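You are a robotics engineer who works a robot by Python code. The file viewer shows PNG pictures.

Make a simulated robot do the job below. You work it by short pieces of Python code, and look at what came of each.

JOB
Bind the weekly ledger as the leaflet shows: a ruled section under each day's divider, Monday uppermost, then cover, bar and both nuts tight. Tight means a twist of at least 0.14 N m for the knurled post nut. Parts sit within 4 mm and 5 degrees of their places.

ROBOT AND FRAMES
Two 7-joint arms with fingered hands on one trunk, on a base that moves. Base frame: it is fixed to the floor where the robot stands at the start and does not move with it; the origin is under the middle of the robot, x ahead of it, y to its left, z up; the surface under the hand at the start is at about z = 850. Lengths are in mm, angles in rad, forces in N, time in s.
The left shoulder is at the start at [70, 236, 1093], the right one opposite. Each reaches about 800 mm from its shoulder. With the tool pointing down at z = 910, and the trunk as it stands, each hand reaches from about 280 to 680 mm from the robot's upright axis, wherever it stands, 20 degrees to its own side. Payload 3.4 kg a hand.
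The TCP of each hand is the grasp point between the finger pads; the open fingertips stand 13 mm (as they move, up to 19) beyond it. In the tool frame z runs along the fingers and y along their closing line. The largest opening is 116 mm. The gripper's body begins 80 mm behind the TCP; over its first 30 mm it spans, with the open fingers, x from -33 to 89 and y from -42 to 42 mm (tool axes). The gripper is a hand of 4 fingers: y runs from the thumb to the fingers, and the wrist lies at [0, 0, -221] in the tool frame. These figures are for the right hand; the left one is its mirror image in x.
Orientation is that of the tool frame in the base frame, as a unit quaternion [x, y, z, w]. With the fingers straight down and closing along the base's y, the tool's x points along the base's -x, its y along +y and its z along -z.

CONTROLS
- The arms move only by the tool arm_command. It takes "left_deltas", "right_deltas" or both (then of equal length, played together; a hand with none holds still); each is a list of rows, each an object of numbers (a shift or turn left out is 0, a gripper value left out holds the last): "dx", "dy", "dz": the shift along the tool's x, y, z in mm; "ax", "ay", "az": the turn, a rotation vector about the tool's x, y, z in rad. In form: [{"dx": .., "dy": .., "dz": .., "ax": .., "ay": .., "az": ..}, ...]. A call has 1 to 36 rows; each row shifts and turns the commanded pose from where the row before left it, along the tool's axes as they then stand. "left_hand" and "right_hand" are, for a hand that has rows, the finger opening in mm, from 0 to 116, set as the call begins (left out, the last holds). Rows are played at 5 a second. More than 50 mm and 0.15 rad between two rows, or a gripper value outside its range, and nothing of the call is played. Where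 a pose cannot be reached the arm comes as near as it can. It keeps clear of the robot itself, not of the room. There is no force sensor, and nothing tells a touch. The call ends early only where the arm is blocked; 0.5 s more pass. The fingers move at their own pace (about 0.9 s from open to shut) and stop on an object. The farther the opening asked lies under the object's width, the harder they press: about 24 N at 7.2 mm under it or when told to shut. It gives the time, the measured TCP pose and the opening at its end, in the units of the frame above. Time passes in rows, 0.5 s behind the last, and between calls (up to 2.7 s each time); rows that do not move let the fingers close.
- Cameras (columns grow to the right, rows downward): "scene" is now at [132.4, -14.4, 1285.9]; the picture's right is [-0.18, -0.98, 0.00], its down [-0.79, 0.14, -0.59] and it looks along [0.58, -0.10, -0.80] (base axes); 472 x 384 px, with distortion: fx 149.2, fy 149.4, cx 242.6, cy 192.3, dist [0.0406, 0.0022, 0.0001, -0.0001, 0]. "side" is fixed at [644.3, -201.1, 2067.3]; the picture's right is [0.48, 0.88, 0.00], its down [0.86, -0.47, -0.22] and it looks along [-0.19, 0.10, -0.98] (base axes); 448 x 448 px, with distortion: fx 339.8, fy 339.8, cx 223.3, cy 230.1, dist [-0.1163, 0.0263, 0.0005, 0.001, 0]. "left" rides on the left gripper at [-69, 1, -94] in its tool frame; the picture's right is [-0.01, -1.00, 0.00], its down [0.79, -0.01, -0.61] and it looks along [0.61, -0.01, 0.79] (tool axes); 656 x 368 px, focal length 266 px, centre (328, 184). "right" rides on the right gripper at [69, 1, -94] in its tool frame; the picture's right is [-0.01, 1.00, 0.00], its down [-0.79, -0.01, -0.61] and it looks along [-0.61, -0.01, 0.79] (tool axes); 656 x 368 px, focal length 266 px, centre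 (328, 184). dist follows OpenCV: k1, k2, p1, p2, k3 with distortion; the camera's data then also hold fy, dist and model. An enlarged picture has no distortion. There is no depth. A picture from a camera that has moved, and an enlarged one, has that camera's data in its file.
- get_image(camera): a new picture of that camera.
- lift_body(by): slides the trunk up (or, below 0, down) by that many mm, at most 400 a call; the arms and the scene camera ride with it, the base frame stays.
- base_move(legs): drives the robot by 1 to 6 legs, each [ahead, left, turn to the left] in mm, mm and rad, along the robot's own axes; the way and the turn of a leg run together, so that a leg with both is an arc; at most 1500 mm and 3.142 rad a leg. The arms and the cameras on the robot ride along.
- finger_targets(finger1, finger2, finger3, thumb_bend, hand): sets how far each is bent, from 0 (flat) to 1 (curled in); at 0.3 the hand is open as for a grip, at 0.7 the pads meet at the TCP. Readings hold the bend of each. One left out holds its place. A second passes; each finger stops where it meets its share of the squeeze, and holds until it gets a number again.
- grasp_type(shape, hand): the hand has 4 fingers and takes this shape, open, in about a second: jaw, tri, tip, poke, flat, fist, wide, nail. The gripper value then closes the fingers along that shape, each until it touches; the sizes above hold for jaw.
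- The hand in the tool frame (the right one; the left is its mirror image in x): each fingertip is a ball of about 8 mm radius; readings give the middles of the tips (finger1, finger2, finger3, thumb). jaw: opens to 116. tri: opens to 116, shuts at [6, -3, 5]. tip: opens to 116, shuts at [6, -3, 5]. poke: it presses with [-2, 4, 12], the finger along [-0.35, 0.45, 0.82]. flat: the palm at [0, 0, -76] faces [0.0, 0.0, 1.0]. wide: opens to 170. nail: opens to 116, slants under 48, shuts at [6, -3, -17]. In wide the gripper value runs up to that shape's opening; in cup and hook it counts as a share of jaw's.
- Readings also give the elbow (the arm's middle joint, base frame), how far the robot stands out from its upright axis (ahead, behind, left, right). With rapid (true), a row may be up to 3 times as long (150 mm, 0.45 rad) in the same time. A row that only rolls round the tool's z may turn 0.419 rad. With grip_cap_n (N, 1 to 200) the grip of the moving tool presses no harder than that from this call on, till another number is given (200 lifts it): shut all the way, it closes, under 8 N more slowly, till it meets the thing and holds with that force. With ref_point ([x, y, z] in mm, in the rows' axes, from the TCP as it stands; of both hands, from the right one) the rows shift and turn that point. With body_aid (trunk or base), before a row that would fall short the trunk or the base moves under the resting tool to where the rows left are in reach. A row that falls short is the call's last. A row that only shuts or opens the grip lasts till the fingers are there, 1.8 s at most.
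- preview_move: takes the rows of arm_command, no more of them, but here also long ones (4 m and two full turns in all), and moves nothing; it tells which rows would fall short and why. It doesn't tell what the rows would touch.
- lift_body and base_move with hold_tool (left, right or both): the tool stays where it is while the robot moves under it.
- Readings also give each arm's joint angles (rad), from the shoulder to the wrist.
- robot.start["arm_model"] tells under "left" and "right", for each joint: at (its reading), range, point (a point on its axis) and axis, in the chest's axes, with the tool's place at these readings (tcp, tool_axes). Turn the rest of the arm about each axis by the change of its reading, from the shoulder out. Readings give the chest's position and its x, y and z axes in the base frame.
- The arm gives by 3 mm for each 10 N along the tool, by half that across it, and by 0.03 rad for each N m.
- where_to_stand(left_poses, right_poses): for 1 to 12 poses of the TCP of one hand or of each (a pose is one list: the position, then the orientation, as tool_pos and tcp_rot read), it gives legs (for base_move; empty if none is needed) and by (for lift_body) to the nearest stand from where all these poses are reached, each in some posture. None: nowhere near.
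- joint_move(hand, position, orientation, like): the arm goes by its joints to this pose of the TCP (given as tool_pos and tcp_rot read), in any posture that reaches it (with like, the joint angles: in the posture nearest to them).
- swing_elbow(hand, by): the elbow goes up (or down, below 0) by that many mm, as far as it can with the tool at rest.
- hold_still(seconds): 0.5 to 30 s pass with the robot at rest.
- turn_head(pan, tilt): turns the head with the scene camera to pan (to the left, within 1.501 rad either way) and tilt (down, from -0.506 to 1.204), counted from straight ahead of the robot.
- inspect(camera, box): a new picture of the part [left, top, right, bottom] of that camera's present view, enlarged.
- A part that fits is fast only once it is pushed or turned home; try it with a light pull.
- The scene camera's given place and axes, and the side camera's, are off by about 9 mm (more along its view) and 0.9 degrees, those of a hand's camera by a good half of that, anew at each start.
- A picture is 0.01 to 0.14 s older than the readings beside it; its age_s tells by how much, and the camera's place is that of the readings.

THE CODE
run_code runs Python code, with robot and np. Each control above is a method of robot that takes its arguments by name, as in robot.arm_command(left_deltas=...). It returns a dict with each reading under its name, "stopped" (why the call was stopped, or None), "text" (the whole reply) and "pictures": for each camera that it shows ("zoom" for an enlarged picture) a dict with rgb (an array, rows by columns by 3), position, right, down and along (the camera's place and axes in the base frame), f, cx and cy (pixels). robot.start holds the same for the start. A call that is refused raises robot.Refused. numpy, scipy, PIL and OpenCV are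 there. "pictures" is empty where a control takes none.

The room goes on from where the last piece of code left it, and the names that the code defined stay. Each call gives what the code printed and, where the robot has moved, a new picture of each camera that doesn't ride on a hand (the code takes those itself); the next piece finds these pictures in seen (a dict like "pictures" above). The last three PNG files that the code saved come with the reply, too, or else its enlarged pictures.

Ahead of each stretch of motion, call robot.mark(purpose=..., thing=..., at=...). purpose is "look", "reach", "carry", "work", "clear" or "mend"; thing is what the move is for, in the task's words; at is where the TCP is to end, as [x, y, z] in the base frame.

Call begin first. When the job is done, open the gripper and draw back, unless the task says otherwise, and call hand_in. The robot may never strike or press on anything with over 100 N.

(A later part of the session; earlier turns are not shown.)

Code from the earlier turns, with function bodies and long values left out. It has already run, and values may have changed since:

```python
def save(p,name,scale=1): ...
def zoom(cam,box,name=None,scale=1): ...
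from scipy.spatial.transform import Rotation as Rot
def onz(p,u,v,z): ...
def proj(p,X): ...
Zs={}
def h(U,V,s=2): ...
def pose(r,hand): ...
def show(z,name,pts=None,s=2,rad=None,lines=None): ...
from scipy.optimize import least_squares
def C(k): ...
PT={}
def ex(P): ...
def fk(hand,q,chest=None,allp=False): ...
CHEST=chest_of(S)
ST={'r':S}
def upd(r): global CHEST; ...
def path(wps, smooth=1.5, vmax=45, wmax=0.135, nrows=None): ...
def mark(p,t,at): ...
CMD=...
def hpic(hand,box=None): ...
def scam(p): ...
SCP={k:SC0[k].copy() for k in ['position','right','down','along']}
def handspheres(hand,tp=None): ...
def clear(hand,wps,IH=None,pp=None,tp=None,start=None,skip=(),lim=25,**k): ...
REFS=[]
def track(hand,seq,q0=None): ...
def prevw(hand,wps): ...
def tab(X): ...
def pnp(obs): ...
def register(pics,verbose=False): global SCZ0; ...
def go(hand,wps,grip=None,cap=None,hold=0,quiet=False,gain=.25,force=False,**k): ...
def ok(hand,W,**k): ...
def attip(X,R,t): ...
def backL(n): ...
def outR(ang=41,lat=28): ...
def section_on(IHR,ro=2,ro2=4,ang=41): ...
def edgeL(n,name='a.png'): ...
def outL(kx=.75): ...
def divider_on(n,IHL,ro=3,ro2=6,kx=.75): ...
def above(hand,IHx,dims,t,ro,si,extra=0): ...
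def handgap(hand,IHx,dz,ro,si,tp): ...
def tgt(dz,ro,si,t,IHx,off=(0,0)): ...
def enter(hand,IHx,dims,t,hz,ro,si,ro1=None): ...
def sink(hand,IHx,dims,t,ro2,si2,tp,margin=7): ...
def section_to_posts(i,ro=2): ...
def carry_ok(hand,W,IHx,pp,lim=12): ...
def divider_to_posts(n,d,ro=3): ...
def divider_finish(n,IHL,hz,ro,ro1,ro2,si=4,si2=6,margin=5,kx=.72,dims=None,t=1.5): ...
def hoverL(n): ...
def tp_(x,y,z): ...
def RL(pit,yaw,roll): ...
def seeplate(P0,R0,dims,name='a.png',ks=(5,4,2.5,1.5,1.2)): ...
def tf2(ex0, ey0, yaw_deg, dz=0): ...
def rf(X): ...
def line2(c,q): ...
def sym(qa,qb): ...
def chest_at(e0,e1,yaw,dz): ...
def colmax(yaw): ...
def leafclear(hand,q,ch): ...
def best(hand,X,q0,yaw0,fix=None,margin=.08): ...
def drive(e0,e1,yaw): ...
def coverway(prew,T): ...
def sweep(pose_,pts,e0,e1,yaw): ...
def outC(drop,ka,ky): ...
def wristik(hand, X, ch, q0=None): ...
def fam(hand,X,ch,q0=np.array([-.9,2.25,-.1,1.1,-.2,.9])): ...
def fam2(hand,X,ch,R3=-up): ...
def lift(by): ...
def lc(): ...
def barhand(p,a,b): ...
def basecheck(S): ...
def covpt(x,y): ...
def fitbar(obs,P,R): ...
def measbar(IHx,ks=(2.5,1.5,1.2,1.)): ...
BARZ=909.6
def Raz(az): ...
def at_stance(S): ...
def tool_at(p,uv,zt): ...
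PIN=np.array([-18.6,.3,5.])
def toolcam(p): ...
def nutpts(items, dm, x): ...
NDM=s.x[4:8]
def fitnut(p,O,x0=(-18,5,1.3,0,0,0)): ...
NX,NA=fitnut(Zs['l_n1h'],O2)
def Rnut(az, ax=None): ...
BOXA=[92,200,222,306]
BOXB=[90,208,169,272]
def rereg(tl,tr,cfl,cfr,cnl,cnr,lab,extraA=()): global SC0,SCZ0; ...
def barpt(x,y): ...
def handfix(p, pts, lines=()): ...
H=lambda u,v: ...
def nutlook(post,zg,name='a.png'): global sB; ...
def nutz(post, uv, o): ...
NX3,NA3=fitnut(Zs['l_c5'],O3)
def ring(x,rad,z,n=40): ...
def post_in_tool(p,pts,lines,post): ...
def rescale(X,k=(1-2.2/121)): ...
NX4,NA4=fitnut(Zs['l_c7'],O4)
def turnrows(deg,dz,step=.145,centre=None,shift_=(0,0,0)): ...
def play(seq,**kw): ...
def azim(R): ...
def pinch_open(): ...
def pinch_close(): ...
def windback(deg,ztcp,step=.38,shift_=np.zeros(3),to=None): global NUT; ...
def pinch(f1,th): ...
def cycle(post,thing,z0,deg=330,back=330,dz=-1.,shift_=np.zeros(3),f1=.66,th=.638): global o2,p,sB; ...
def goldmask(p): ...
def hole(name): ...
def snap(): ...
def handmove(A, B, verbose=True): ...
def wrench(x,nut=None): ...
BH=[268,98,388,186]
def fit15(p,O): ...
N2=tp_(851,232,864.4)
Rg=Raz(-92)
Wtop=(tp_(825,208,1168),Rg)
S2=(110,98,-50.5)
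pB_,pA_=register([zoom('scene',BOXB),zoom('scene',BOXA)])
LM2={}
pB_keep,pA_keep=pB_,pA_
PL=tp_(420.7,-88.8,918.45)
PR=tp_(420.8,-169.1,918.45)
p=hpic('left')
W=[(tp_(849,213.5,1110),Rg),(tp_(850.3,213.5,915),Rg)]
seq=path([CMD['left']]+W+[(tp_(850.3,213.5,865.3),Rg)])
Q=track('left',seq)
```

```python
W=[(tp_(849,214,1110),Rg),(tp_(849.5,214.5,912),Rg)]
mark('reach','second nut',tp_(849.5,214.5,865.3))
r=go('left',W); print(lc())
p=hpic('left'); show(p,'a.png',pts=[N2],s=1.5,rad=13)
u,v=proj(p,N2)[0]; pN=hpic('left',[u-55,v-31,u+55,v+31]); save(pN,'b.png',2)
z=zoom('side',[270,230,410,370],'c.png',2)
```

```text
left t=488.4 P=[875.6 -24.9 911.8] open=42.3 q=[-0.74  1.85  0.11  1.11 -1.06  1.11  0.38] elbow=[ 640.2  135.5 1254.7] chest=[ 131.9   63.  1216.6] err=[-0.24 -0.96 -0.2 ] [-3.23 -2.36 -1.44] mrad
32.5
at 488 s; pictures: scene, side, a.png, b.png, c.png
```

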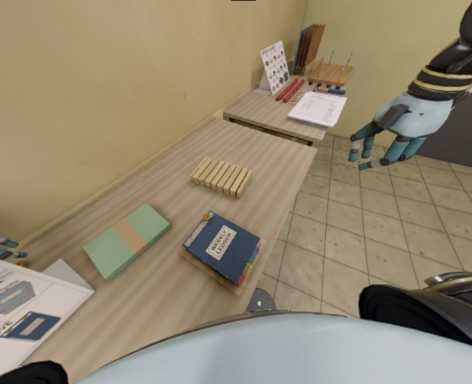

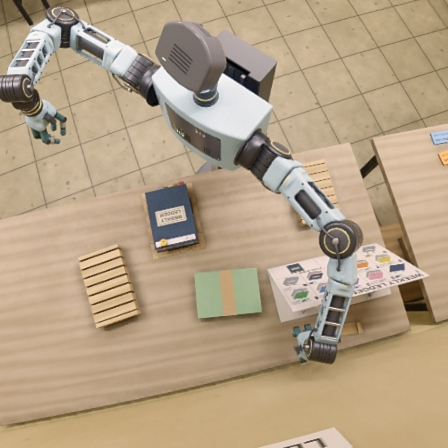

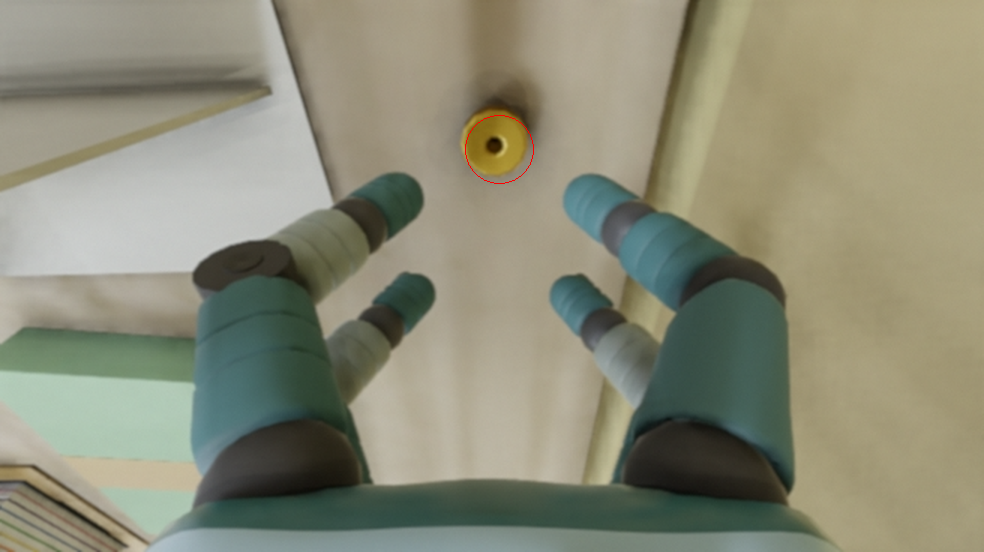

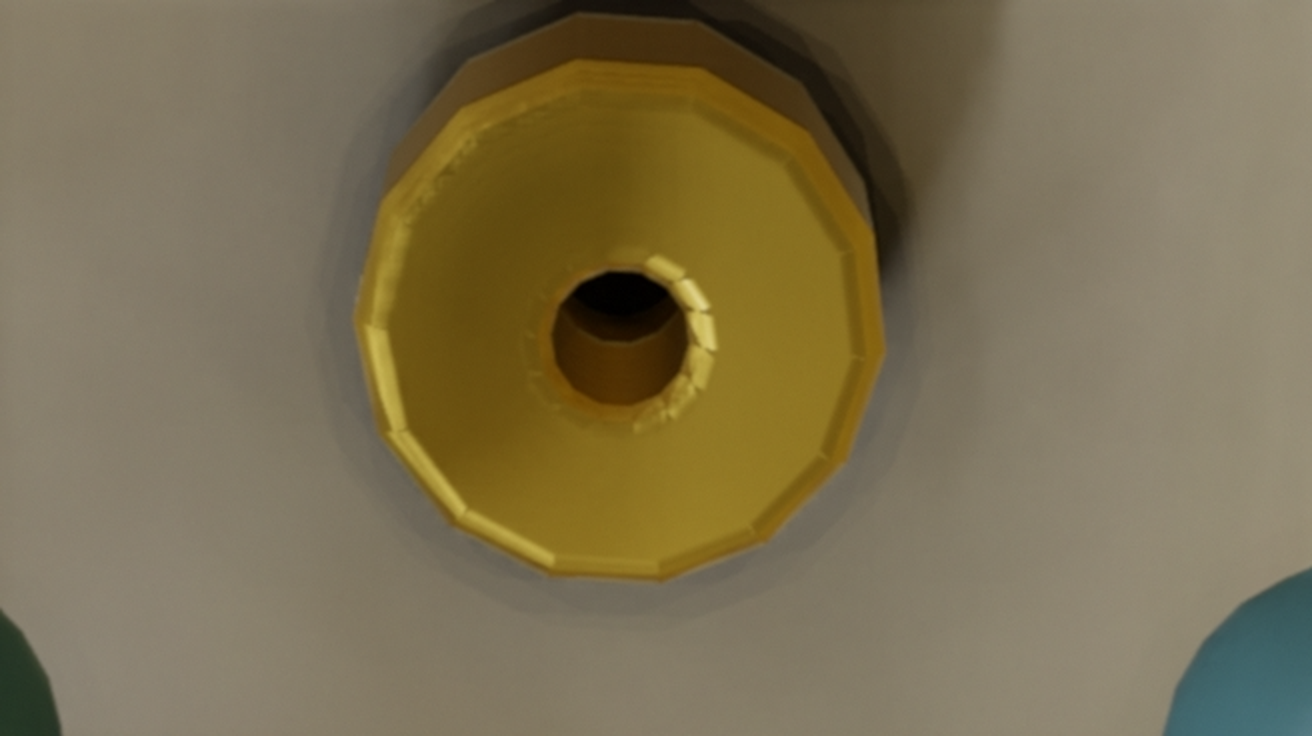

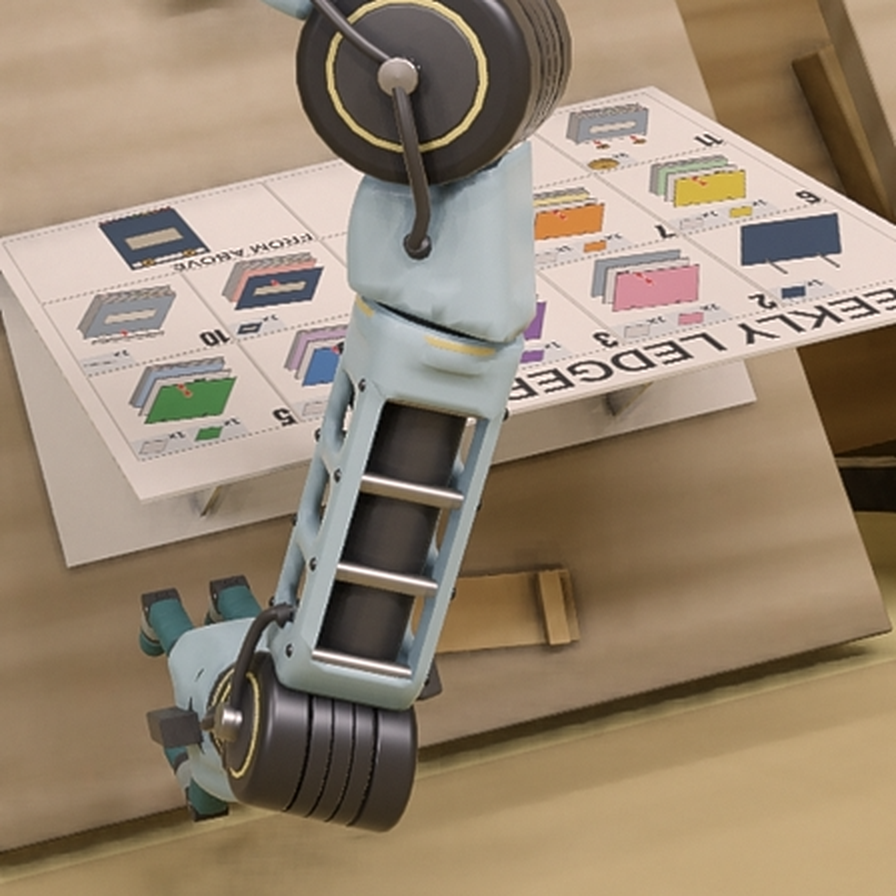

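```python
O={('b',0):(577,13),('b',1):(696,21),('b',-1):(466,60),('b',2):(801,81),('b',3):(866,185),('o',0):(577,59),('o',1):(702,68),('o',-1):(462,108),('o',2):(808,131),('o',-2):(381,206),('o',3):(873,237),('o',-3):(356,322),('o',4):(885,351),('o',5):(848,461),('o',6):(767,542),('o',7):(661,581),('o',8):(551,575),('o',9):(452,523),('o',10):(382,434)}
x,ax=fitnut(pN,O,x0=(-18,0,48,0,0,-.15)); Xn=rescale(x[:3]); print(Xn)
P,R=CMD['left']; Nw=P+R@(Xn-[0.7,2.2,0]); print('nut world',tab(Nw))
print(ST['r']['left_fingertips'])
for az in (-92+10,-92-15.7):
    Rq=Raz(az); T=attip(np.r_[Nw[:2],860.3],Rq,PIN)
    seq=path([CMD['left'],T]); Q=track('left',seq); print(az,tab(T[0]),[round(leafclear('left',q,CHEST)) for q in Q],np.round(Q[-1],2),fam2('left',T[0],CHEST))
```

```text
top centre [-17.74   0.87  50.62] axis tilt x,y deg [-0.41 -0.05] spin -9.7 rms 0.91
[-18.73   0.88  47.79]
nut world [851.55 233.6  864.15]
[[-19.3, 29.0, 4.5], [18.6, 28.2, 4.2], [18.8, -28.0, 4.1], [-18.8, -29.7, 4.8]]
-82 [854.43 215.22 865.3 ] [27, 13, 7] [-1.11  1.93  0.25  0.98 -0.85  0.99  0.46] [(18, -0.06), (18, 0.03), (16, 0.08), (11, 0.08), (5, 0.03), (0, -0.06)]
-107.7 [846.18 215.79 865.3 ] [28, 17, 6, 3] [-1.04  1.88  0.25  1.05 -0.95  0.99  0.06] [(16, -0.0), (16, 0.1), (13, 0.15), (7, 0.15), (1, 0.1), (-4, -0.0)]
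at 488 s; pictures: none, as the robot has not moved
```

```python
Rq=Raz(-82.3); T=attip(np.r_[Nw[:2],860.0],Rq,PIN)
q0=np.array(ST['r']['left_joint angles']); P0_,R0__,pp0=fk('left',q0,CHEST,allp=True); print(pp0[3],P0_-pose(ST['r'],'left')[0])
for q3 in (.11,0,-.1,-.2,-.3):
    def f(x):
        P,R=fk('left',np.r_[x[:2],q3,x[2:]],CHEST); return np.r_[(P-P0_)/100,Rot.from_matrix(R@R0__.T).as_rotvec()]
    s=least_squares(f,np.r_[q0[:2],q0[3:]]); q=np.r_[s.x[:2],q3,s.x[2:]]
    seq=path([CMD['left'],T]); Q=track('left',seq,q0=q)
    print(q3,'elbow dz',(fk('left',q,CHEST,allp=True)[2][3]-pp0[3]).round(1),[round(leafclear('left',q,CHEST)) for q in Q],np.round(Q[-1],2))
print(prevw('left',[T]))
```

```text
[ 644.79  135.95 1254.92] [-1.04  0.72  0.81]
0.11 elbow dz [-0.  -0.2  0.2] [27, 13, 7] [-1.11  1.93  0.25  0.98 -0.85  0.99  0.45]
0 elbow dz [ -0.6 -10.3  11.5] [30, 15, 9] [-1.09  1.97  0.16  0.98 -0.76  0.96  0.42]
-0.1 elbow dz [ -1.8 -22.8  22.5] [33, 18, 11] [-1.07  2.01  0.07  0.98 -0.66  0.94  0.38]
-0.2 elbow dz [ -3.9 -38.8  33. ] [37, 21, 14] [-1.07  2.07 -0.04  0.98 -0.52  0.91  0.33]
-0.3 elbow dz [ -7.  -57.7  41.7] [39, 23, 16] [-1.08  2.14 -0.15  0.98 -0.34  0.88  0.25]
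every row is in reach
at 488 s; pictures: scene, side
```

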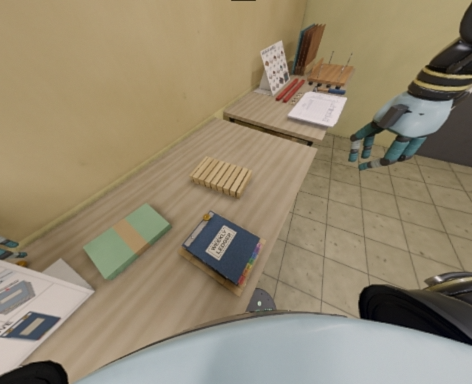

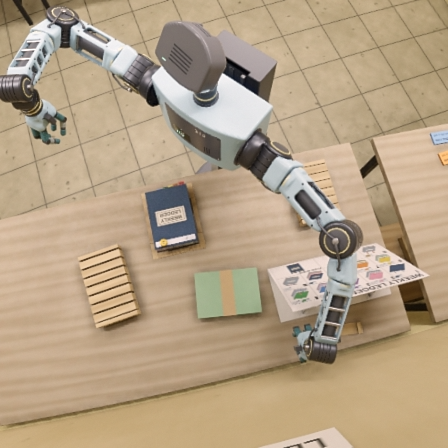

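```python
T=attip(np.r_[Nw[:2],860.2],Rq,(-18.7,0.0,5))
mark('reach','second nut',T[0])
r=upd(robot.swing_elbow(hand='left',by=33.)); print(r['left_joint angles'],pose(r,'left')[0]-CMD['left'][0],lc())
r=go('left',[(T[0]+[0,0,18],Rq),T],vmax=25); print(lc())
pN=hpic('left',BH); save(pN,'a.png',2); p=hpic('left'); save(p,'b.png',1.5)
```

```text
[-0.737, 2.035, -0.164, 1.121, -0.705, 0.983, 0.265] [-2.38 -2.12  1.15] 41.9
left t=490.8 P=[878.8 -28.8 866.5] open=42.3 q=[-1.04  2.04  0.01  1.   -0.6   0.93  0.36] elbow=[ 646.1   84.2 1251. ] chest=[ 131.6   64.  1214.9] err=[-1.57 -4.17  1.3 ] [-1.11  4.33 -5.47] mrad
13.2
at 491 s; pictures: scene, side, a.png, b.png
```

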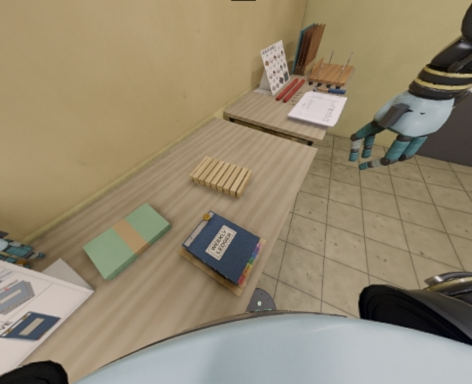

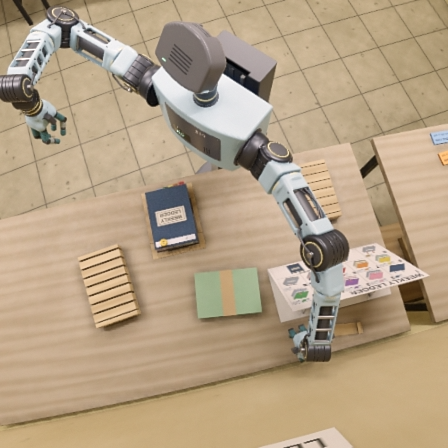

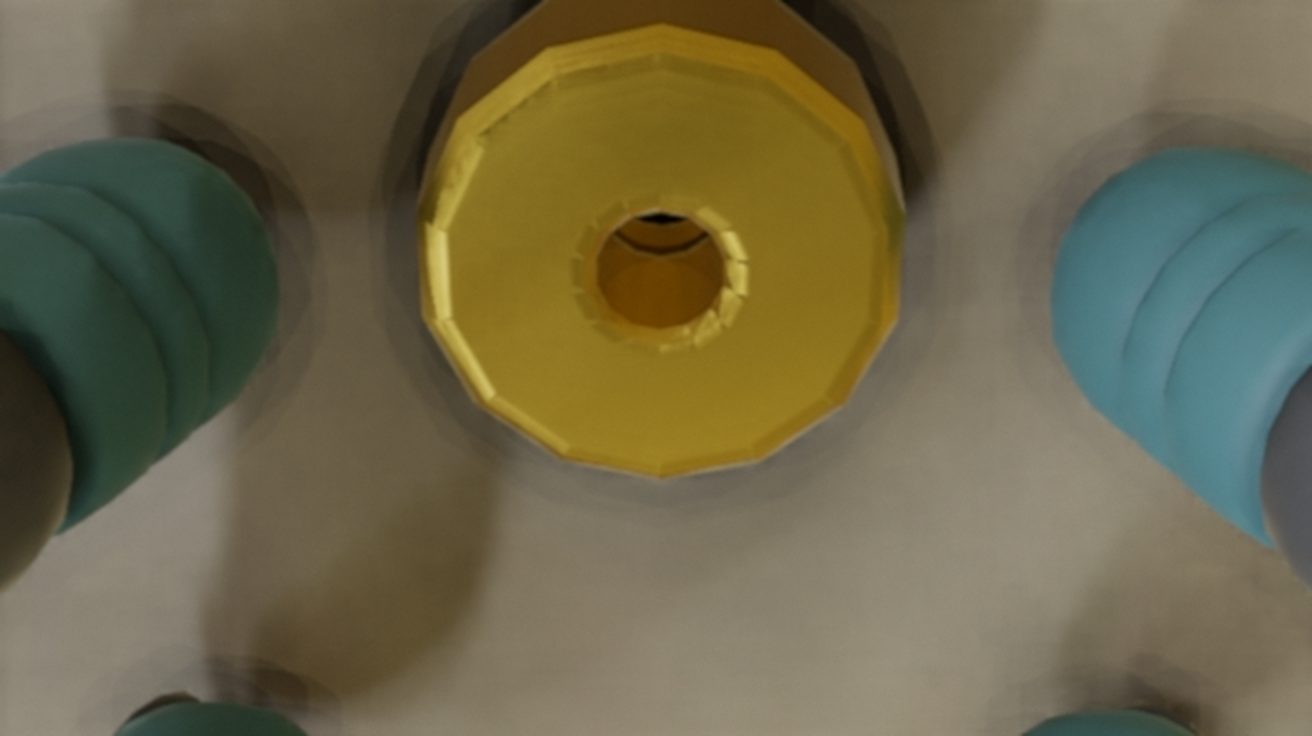

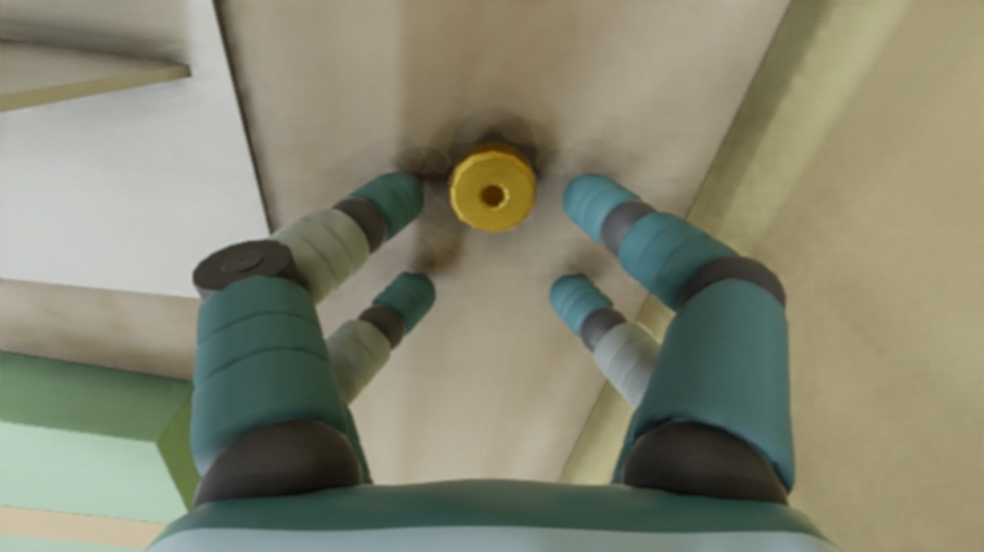

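```python
O={('b',-2):(471,60),('b',2):(853,61),('o',0):(661,23),('o',1):(776,49),('o',-1):(546,49),('o',2):(864,119),('o',-2):(456,119),('o',3):(905,216),('o',-3):(418,216),('o',4):(898,319),('o',5):(846,405),('o',6):(762,461),('o',7):(661,479),('o',8):(560,460),('o',9):(476,404),('o',10):(424,317)}
x,ax=fitnut(pN,O,x0=(-18,0,2,0,0,0)); print(rescale(x[:3]))
```

```text
top centre [-19.08   1.58   3.5 ] axis tilt x,y deg [ 0.37 -0.25] spin -0.2 rms 0.46
[-20.05   1.58   1.54]
at 491 s; pictures: none, as the robot has not moved
```

```python
print(NX,NX3,NX4)
P,R=pose(ST['r'],'left'); CMD['left']=(P,CMD['left'][1]); R=CMD['left'][1]
play([(P+R@np.array([-1.5,0,1.3]),R)])
pN=hpic('left',BH); save(pN,'a.png',1.5)
pinch(.665,.64); print(ST['r']['left_opening'],lc())
pN2=hpic('left',BH); save(pN2,'b.png',1.5)
```

```text
[-15.47   8.47   4.04   0.03   0.01   0.02] [-16.09   8.61   3.15   0.03   0.11   0.03] [-15.1    8.56   4.22   0.03  -0.     0.02]
left t=491.4 P=[878.3 -26.  864.3] open=42.3 q=[-1.05  2.04  0.01  1.   -0.6   0.92  0.36] elbow=[ 647.2   84.8 1252.2] chest=[ 131.6   64.1 1214.9] err=[-0.71  1.32 -0.9 ] [ 0.48  1.74 -4.1 ] mrad
[[-19.3, 29.0, 4.5], [18.6, 28.2, 4.2], [18.8, -28.0, 4.1], [-18.8, -29.7, 4.8]] [0.56, 0.56, 0.56, 0.56]
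[-19.3, 20.6, 6.9] [-18.0, -16.7, 5.4] [0.61, 0.56, 0.56, 0.65] off [-0.11  0.12  0.  ]
21.8 12.6
at 493 s; pictures: scene, side, a.png, b.png
```

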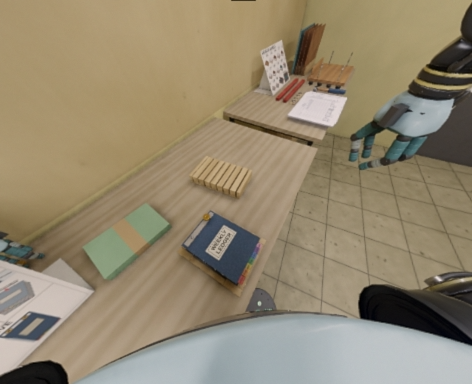

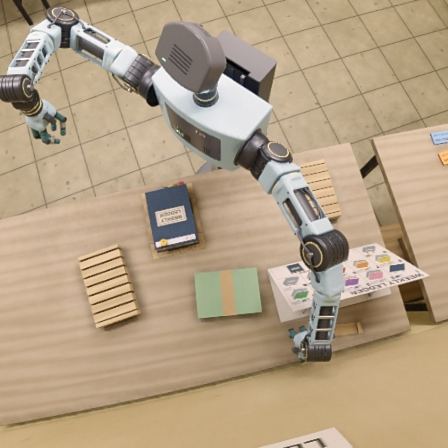

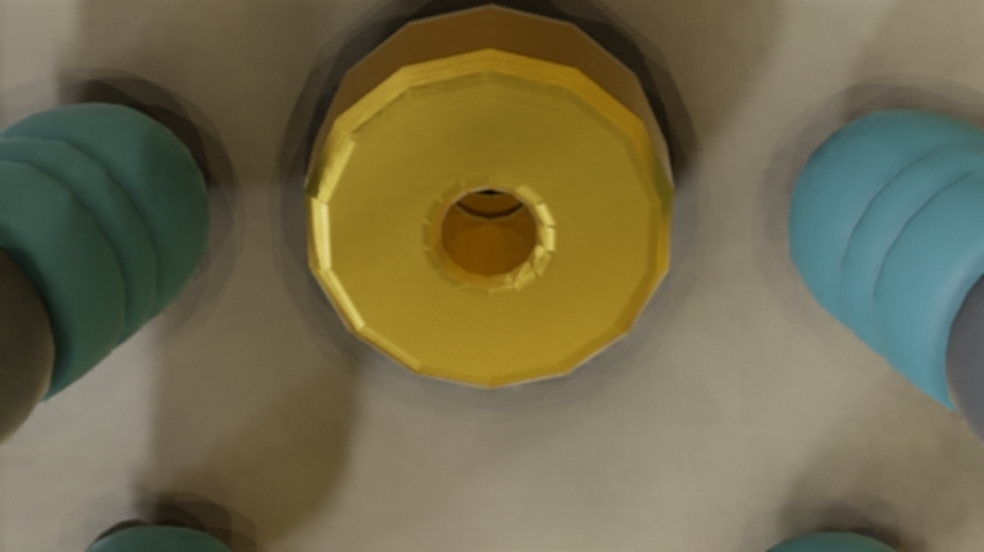

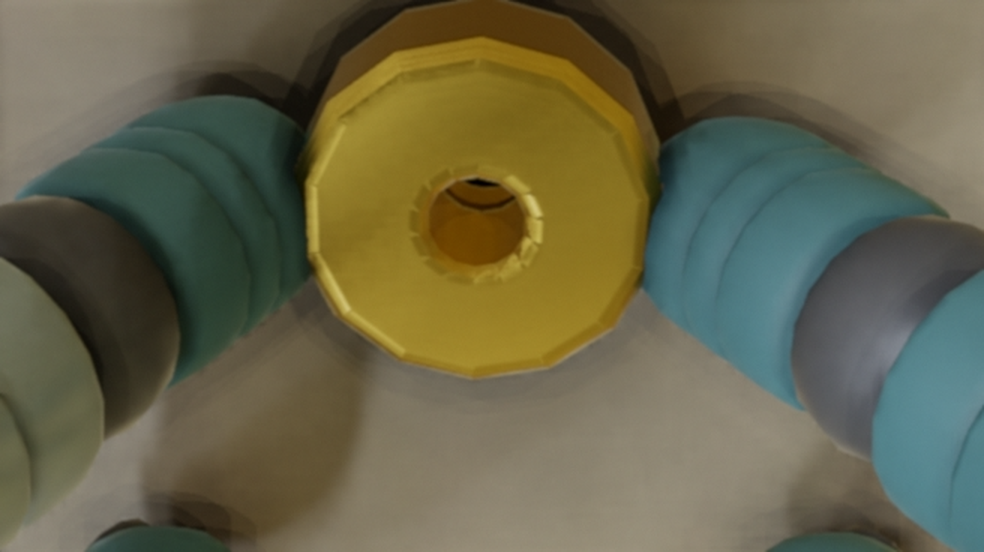

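```python
P,R=CMD['left']; mark('carry','second nut',PL+[0,0,14])
r=go('left',[(P+[0,0,30],R)],vmax=15); print(lc(),r['left_opening'])
pN3=hpic('left',BH); save(pN3,'a.png',2)
```

```text
left t=493.7 P=[879.5 -25.8 894.6] open=21.9 q=[-0.87  2.04 -0.09  1.05 -0.65  0.97  0.39] elbow=[ 644.4   97.2 1270.7] chest=[ 131.6   64.  1214.9] err=[ 0.49  1.52 -0.6 ] [-2.54 -0.88  1.54] mrad
32.1 21.9
at 494 s; pictures: scene, side, a.png
```

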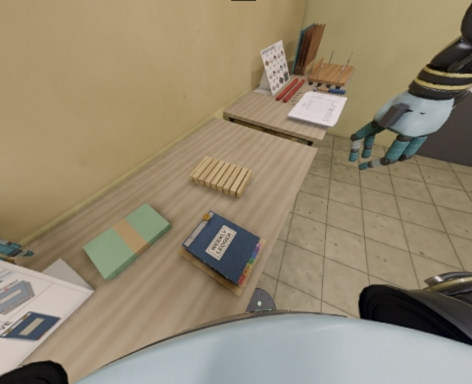

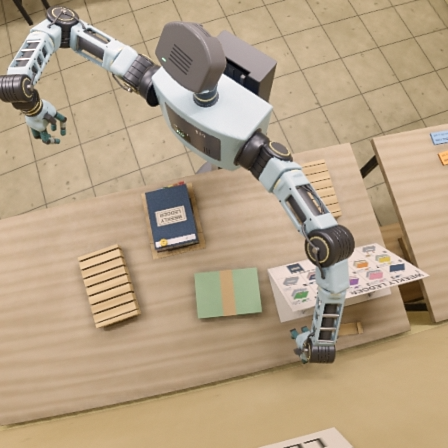

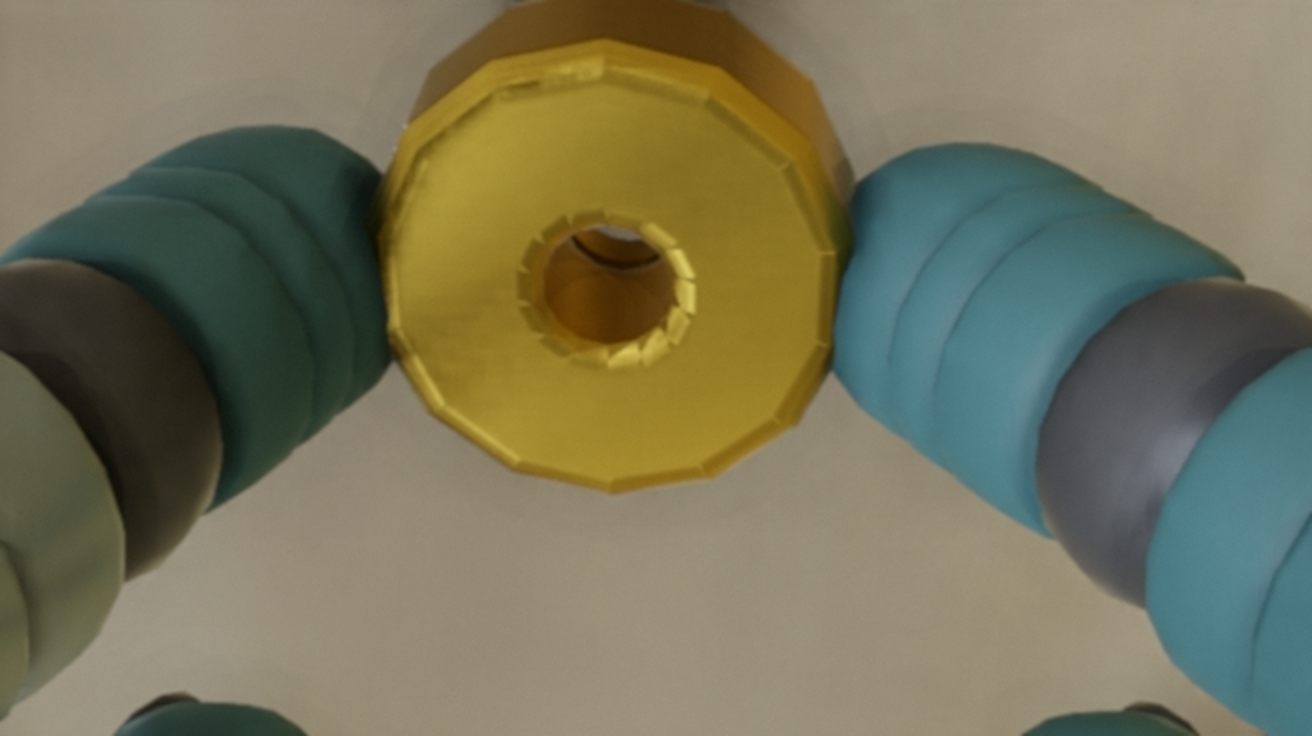

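```python
O={('b',-2):(431,70),('b',2):(807,77),('b',1):(727,12),('o',0):(606,39),('o',1):(722,67),('o',-1):(491,59),('o',-2):(409,127),('o',3):(846,250),('o',4):(835,353),('o',5):(797,426),('o',6):(714,477),('o',7):(613,494),('o',8):(512,472),('o',9):(430,413),('i',0):(604,82),('i',1):(707,107),('i',-1):(501,100),('i',2):(785,171),('i',3):(822,253),('i',4):(818,342),('i',7):(611,481)}
x,ax=fitnut(pN3,O,x0=(-18,3,2,0,0,0)); print(rescale(x[:3]))
S3=(-42,60,-59)
P,R=CMD['left']; Wt=(tp_(825,208,1172),Raz(-70))
W=[(tp_(850,213,1110),R),Wt]
print(ok('left',W)); clear('left',W,lim=60); hs=handspheres('left',None); sweep(Wt,hs[:,:3],*S3); basecheck(S3)
g=at_stance(S3); ch3=g(CHEST); Wa=g(Wt); print(tab(Wa[0]),azim(Wa[1]))
q=track('left',path([CMD['left']]+W))[-1]; print(q.round(2))
f=tf2(*S3)
for az in (-30,-20,-10,0):
    T=attip(PL+[0,0,40],Raz(az),(-19,2,0)); seq=path([Wt,f(T)]); Q=track('left',seq,q0=q); print(az,Q[-1].round(2))
```

```text
top centre [-17.97   4.52   3.96] axis tilt x,y deg [ 0.28 -3.75] spin -0.2 rms 2.3
[-18.96   4.47   1.98]
every row is in reach
{('hand', 'table'): (30.2, 0), ('hand', 'leaflet'): (51.0, 37)}
{'leaflet': 49}
column to table edge 23, base to leg frame 149
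[ 682.     59.14 1172.  ] -78.73189620220623
[-0.2   2.38 -0.42  1.1  -0.57  1.49  0.61]
-30 [-0.43  2.57 -0.09  2.14 -0.86  0.65  2.47]
-20 [-0.42  2.57 -0.11  2.15 -0.85  0.64  2.63]
-10 [-0.41  2.57 -0.12  2.15 -0.85  0.64  2.8 ]
0 [-0.4   2.57 -0.13  2.16 -0.85  0.63  2.97]
at 494 s; pictures: scene, side
```

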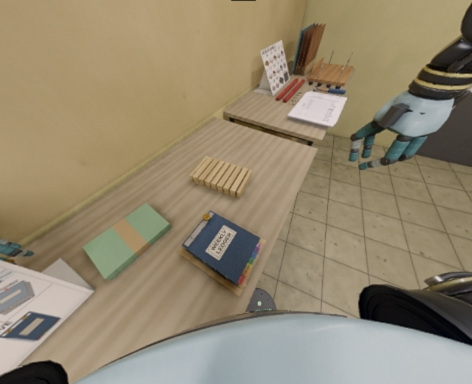

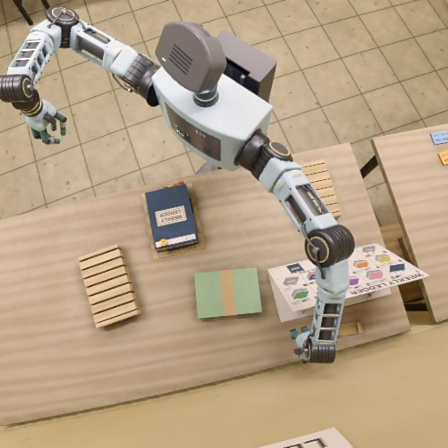

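```python
for S in [(-42,60,-59),(-42,75,-59),(-42,90,-59),(-55,75,-59),(-55,90,-59),(-42,75,-54)]:
    ch=at_stance(S)(CHEST); o=[]
    for post in (PL,PR):
        o.append(min(wristik('left',post+[20*np.cos(a),20*np.sin(a),6],ch,np.array([-.72,2.09,.34,2.19,-1.48,1.,0]))[0] for a in np.arange(4)*np.pi/2).round(2))
    f=tf2(*S); T=attip(PL+[0,0,40],Raz(-15),(-19,2,0)); Q=track('left',path([Wt,f(T)]),q0=q)
    print(S,o,Q[-1].round(2)); basecheck(S)
```

```text
(-42, 60, -59) [np.float64(0.25), np.float64(0.22)] [-0.41  2.57 -0.11  2.15 -0.85  0.64  2.71]
column to table edge 23, base to leg frame 149
(-42, 75, -59) [np.float64(0.29), np.float64(0.18)] [-0.46  2.57 -0.06  2.11 -0.85  0.66  2.74]
column to table edge 23, base to leg frame 149
(-42, 90, -59) [np.float64(0.34), np.float64(0.14)] [-0.5   2.57  0.    2.06 -0.85  0.69  2.76]
column to table edge 24, base to leg frame 149
(-55, 75, -59) [np.float64(0.33), np.float64(0.18)] [-0.47  2.57 -0.07  2.07 -0.81  0.67  2.67]
column to table edge 24, base to leg frame 149
(-55, 90, -59) [np.float64(0.37), np.float64(0.14)] [-0.51  2.57 -0.02  2.02 -0.81  0.7   2.7 ]
column to table edge 24, base to leg frame 149
(-42, 75, -54) [np.float64(0.28), np.float64(0.07)] [-0.58  2.57  0.13  2.03 -0.89  0.73  2.78]
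column to table edge 24, base to leg frame 149
at 494 s; pictures: none, as the robot has not moved
```

```python
S3=(-48,62,-59)
sweep(Wt,hs[:,:3],*S3); basecheck(S3)
mark('carry','second nut',PL+[0,0,14])
r=go('left',W); print(lc(),r['left_opening'])
assert r['left_tool_pos'][2]>1165 and r['left_opening']>18
r=drive(*S3); print(tab(CMD['left'][0]),azim(CMD['left'][1]),lc())
pN3=hpic('left',BH); save(pN3,'a.png',2)
Zs['sc_B']=zoom('scene',[110,200,190,265]); Zs['sc_A']=zoom('scene',[108,192,238,298]); save(Zs['sc_B'],'b.png',3); save(Zs['sc_A'],'c.png',3)
```

```text
{'leaflet': 48}
column to table edge 24, base to leg frame 149
left t=495.9 P=[ 849.2  -24.4 1174.9] open=21.8 q=[-0.17  2.35 -0.38  1.11 -0.63  1.5   0.64] elbow=[ 582.6  125.5 1396.9] chest=[ 132.3   63.6 1217.1] err=[-1.29 -0.85  2.9 ] [ 1.36  1.47 -2.25] mrad
116.7 21.8
leg [ -60.96 -149.77   -0.15] stopped None now [-50.92  61.6    0.  ] -59.435428519886976
left reading - carried [1.14 0.24 0.28] [-1.01  1.84  2.96]
right reading - carried [ 2.38 -0.04 -0.05] [-0.61 -0.01  0.4 ]
[ 673.28   55.26 1172.86] -79.28437487673636 136.5
at 498 s; pictures: scene, side, a.png, b.png, c.png
```

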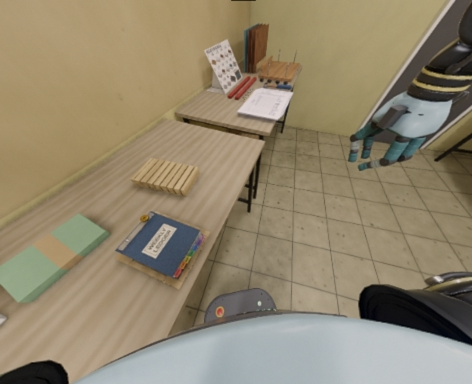

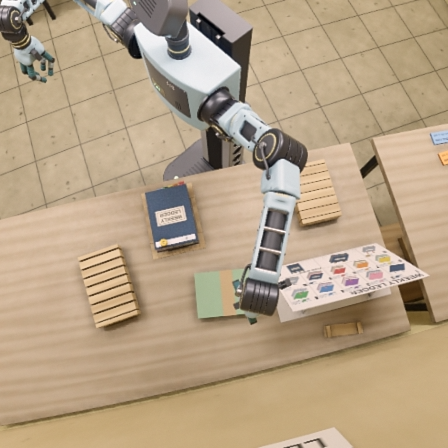

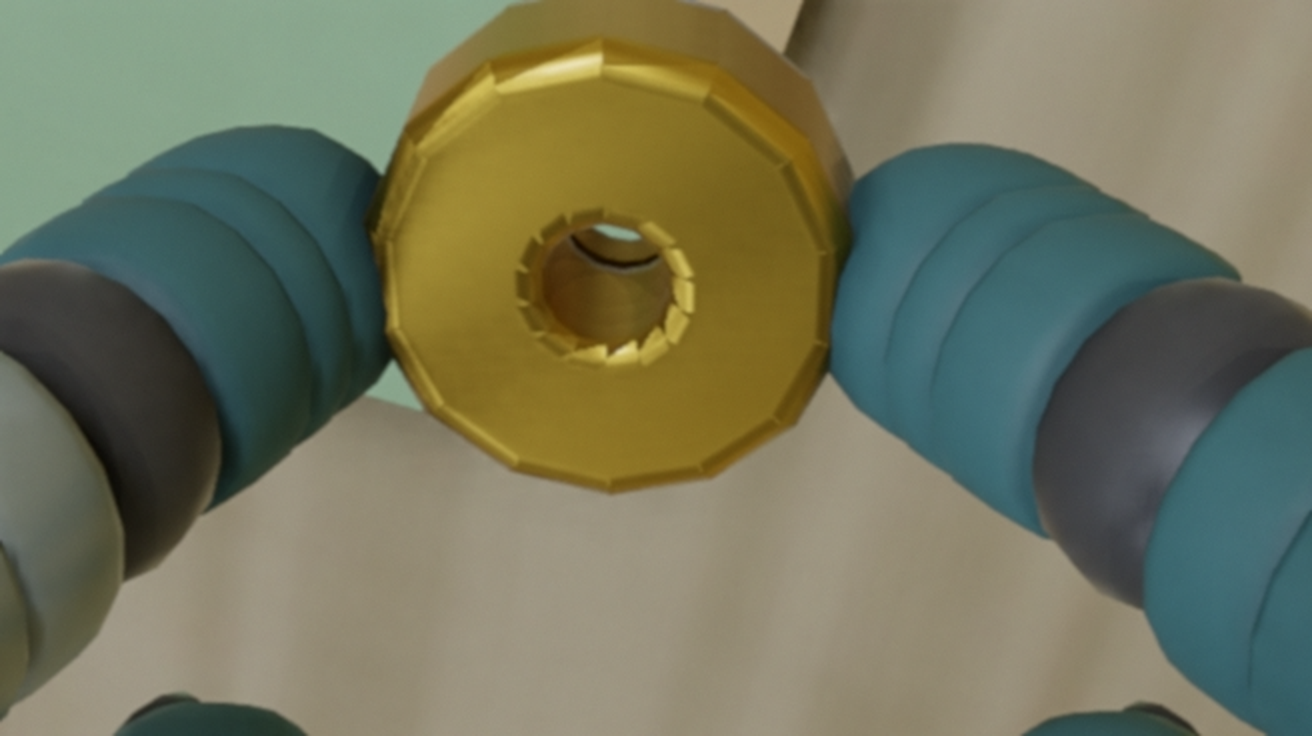

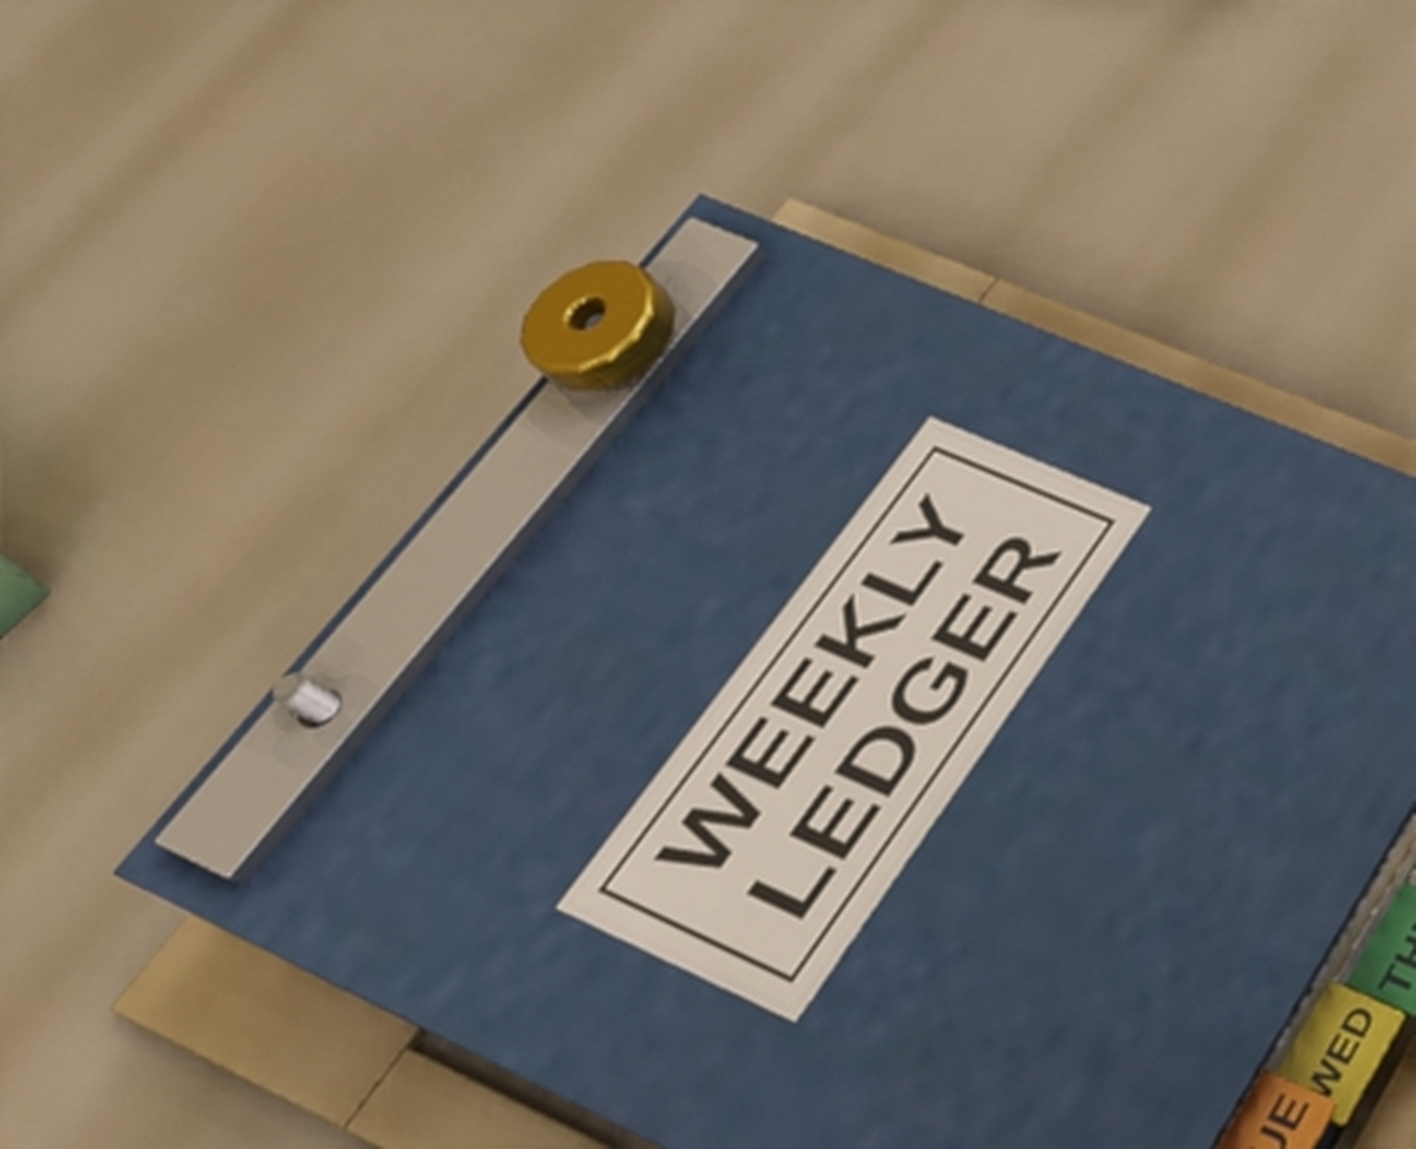

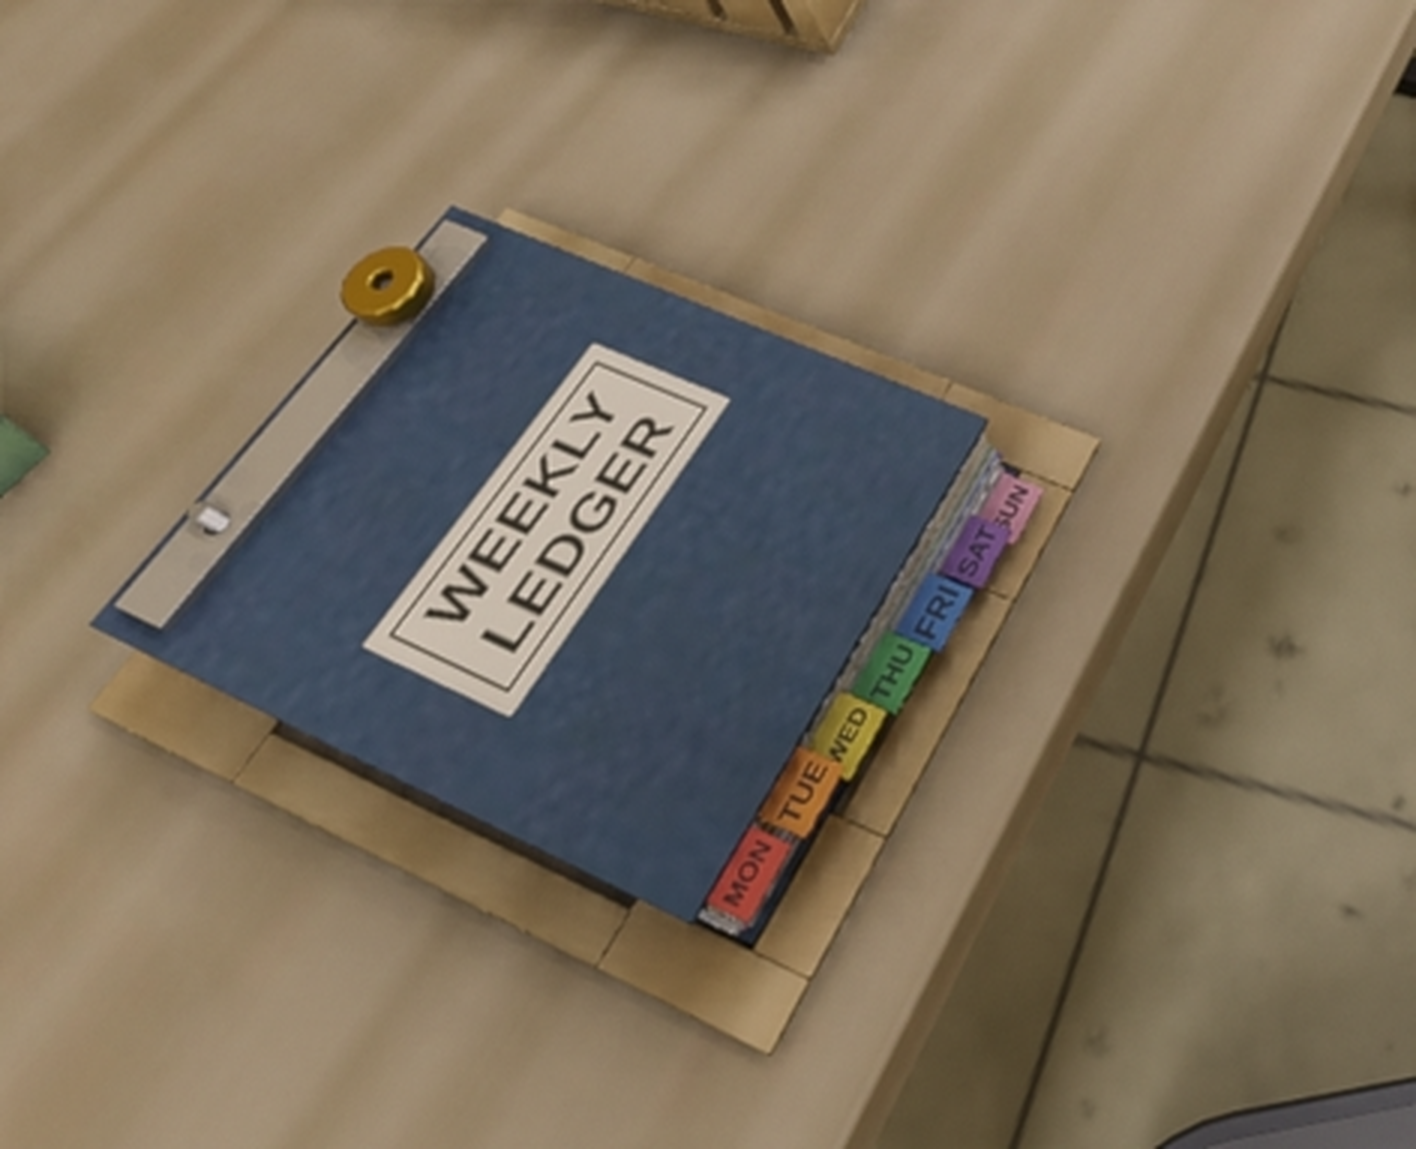

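```python
for k,uv in [('cNL',(513,706)),('cNR',(736,326))]:
    LM2[k]=onz(pA_keep,*h(*uv,2),903.9); print(k,tab(LM2[k]).round(1))
LM2['labNL']=onz(pA_keep,*h(391,547,2),903.9); print(tab(LM2['labNL']))
print({k:tab(PT[k]).round(1) for k in ('oNL','oNR','oFL','oFR')})
```

```text
cNL [220.4 -49.5 903.9]
cNR [ 219.2 -203.4  903.9]
[301.61 -74.98 903.9 ]
{'oNL': array([200.1, -30.2, 852.5]), 'oNR': array([ 200.2, -225.5,  852.5]), 'oFL': array([457.9, -29.9, 852.5]), 'oFR': array([ 458.3, -225.5,  852.7])}
at 498 s; pictures: none, as the robot has not moved
```

```python
cB,cA=C('sc_B'),C('sc_A')
obs=[(cB,LM2[k],h(*uv,3),.4) for k,uv in [('bFL',(155,842)),('bNL',(230,880)),('bFR',(692,217)),('bNR',(759,242)),('cFL',(114,872)),('cFR',(700,194)),('labFL',(556,909)),('labFR',(930,416)),('labNR',(1152,508)),('labNL',(796,1023)),('nutR',(586,313))]]
obs+=[(cA,LM2['cNL'],h(694,921,3),.5),(cA,LM2['cNR'],h(987,418,3),.5)]+[(cA,X,h(*uv,3),1.) for X,uv in [(tp_(200.1,-30.2,854),(769,1051)),(tp_(200.2,-225.5,854),(1101,440))]]
SC0=pnp(obs)
for k in SCP: SCP[k]=SC0[k]
SCZ0=Zs['sc_B']['position'][2]; REFS.clear(); pA=scam(Zs['sc_A']); pB=scam(Zs['sc_B'])
REFS.append((pA,[LM2[k] for k in ('cNL','cNR','labFL','labFR','labNL','labNR','cFL','cFR')]+[PT['oNL'],PT['oNR'],PT['oFL']]+[tp_(a,b,854) for a,b in [(397,-31),(259,-30),(199,-50),(199,-90),(200,-206)]]))
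REFS.append((pB,[LM2[k] for k in ('cFL','cFR','bFL','bNL','bFR','bNR','labFL','labFR','labNL','labNR')]))
BOXB=[110,200,190,265]; BOXA=[108,192,238,298]
print('tip',tab(onz(pB,*h(285,691,3),918.45)))
O={('b',-2):(430,70),('b',2):(805,77),('b',1):(726,12),('b',-1):(508,7),('o',0):(602,38),('o',1):(720,66),('o',-1):(488,60),('o',-2):(406,130),('o',4):(832,353),('o',5):(795,426),('o',6):(712,477),('o',7):(611,494),('o',8):(510,471),('o',9):(428,412),('i',0):(602,80),('i',1):(705,103),('i',-1):(498,96),('i',-2):(425,157),('i',2):(783,167),('i',3):(820,252),('i',4):(816,341),('i',7):(609,480),('i',8):(518,459),('i',6):(700,467),('i',5):(777,419),('i',-4):(399,328)}
x,ax=fitnut(pN3,O,x0=(-18,3,2,0,0,0)); X2n=rescale(x[:3]); print(X2n)
pc=toolcam(pN3); allp=nutpts([(r_,i) for r_ in 'oib' for i in range(14)],NDM,x); show(pc,'a.png',pts=allp,s=2)
```

```text
[-0.25  1.34 -2.22 -1.04  3.35  3.11] [[-0.18 -0.16]
 [ 1.06 -0.45]
 [-0.61 -0.12]
 [-0.08  0.66]
 [-0.25  1.03]
 [-0.86 -0.54]
 [ 0.13 -0.41]
 [ 0.33 -0.09]
 [ 0.23 -0.58]
 [-0.45 -0.11]
 [ 0.97 -0.04]
 [-1.37  1.08]
 [ 0.41  0.74]
 [ 1.05  0.51]
 [-0.43 -0.1 ]]
tip [421.53 -87.89 918.45]
top centre [-17.76   4.62   4.79] axis tilt x,y deg [ 0.57 -3.42] spin -0.4 rms 2.21
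[-18.75   4.56   2.8 ]
at 498 s; pictures: a.png
```

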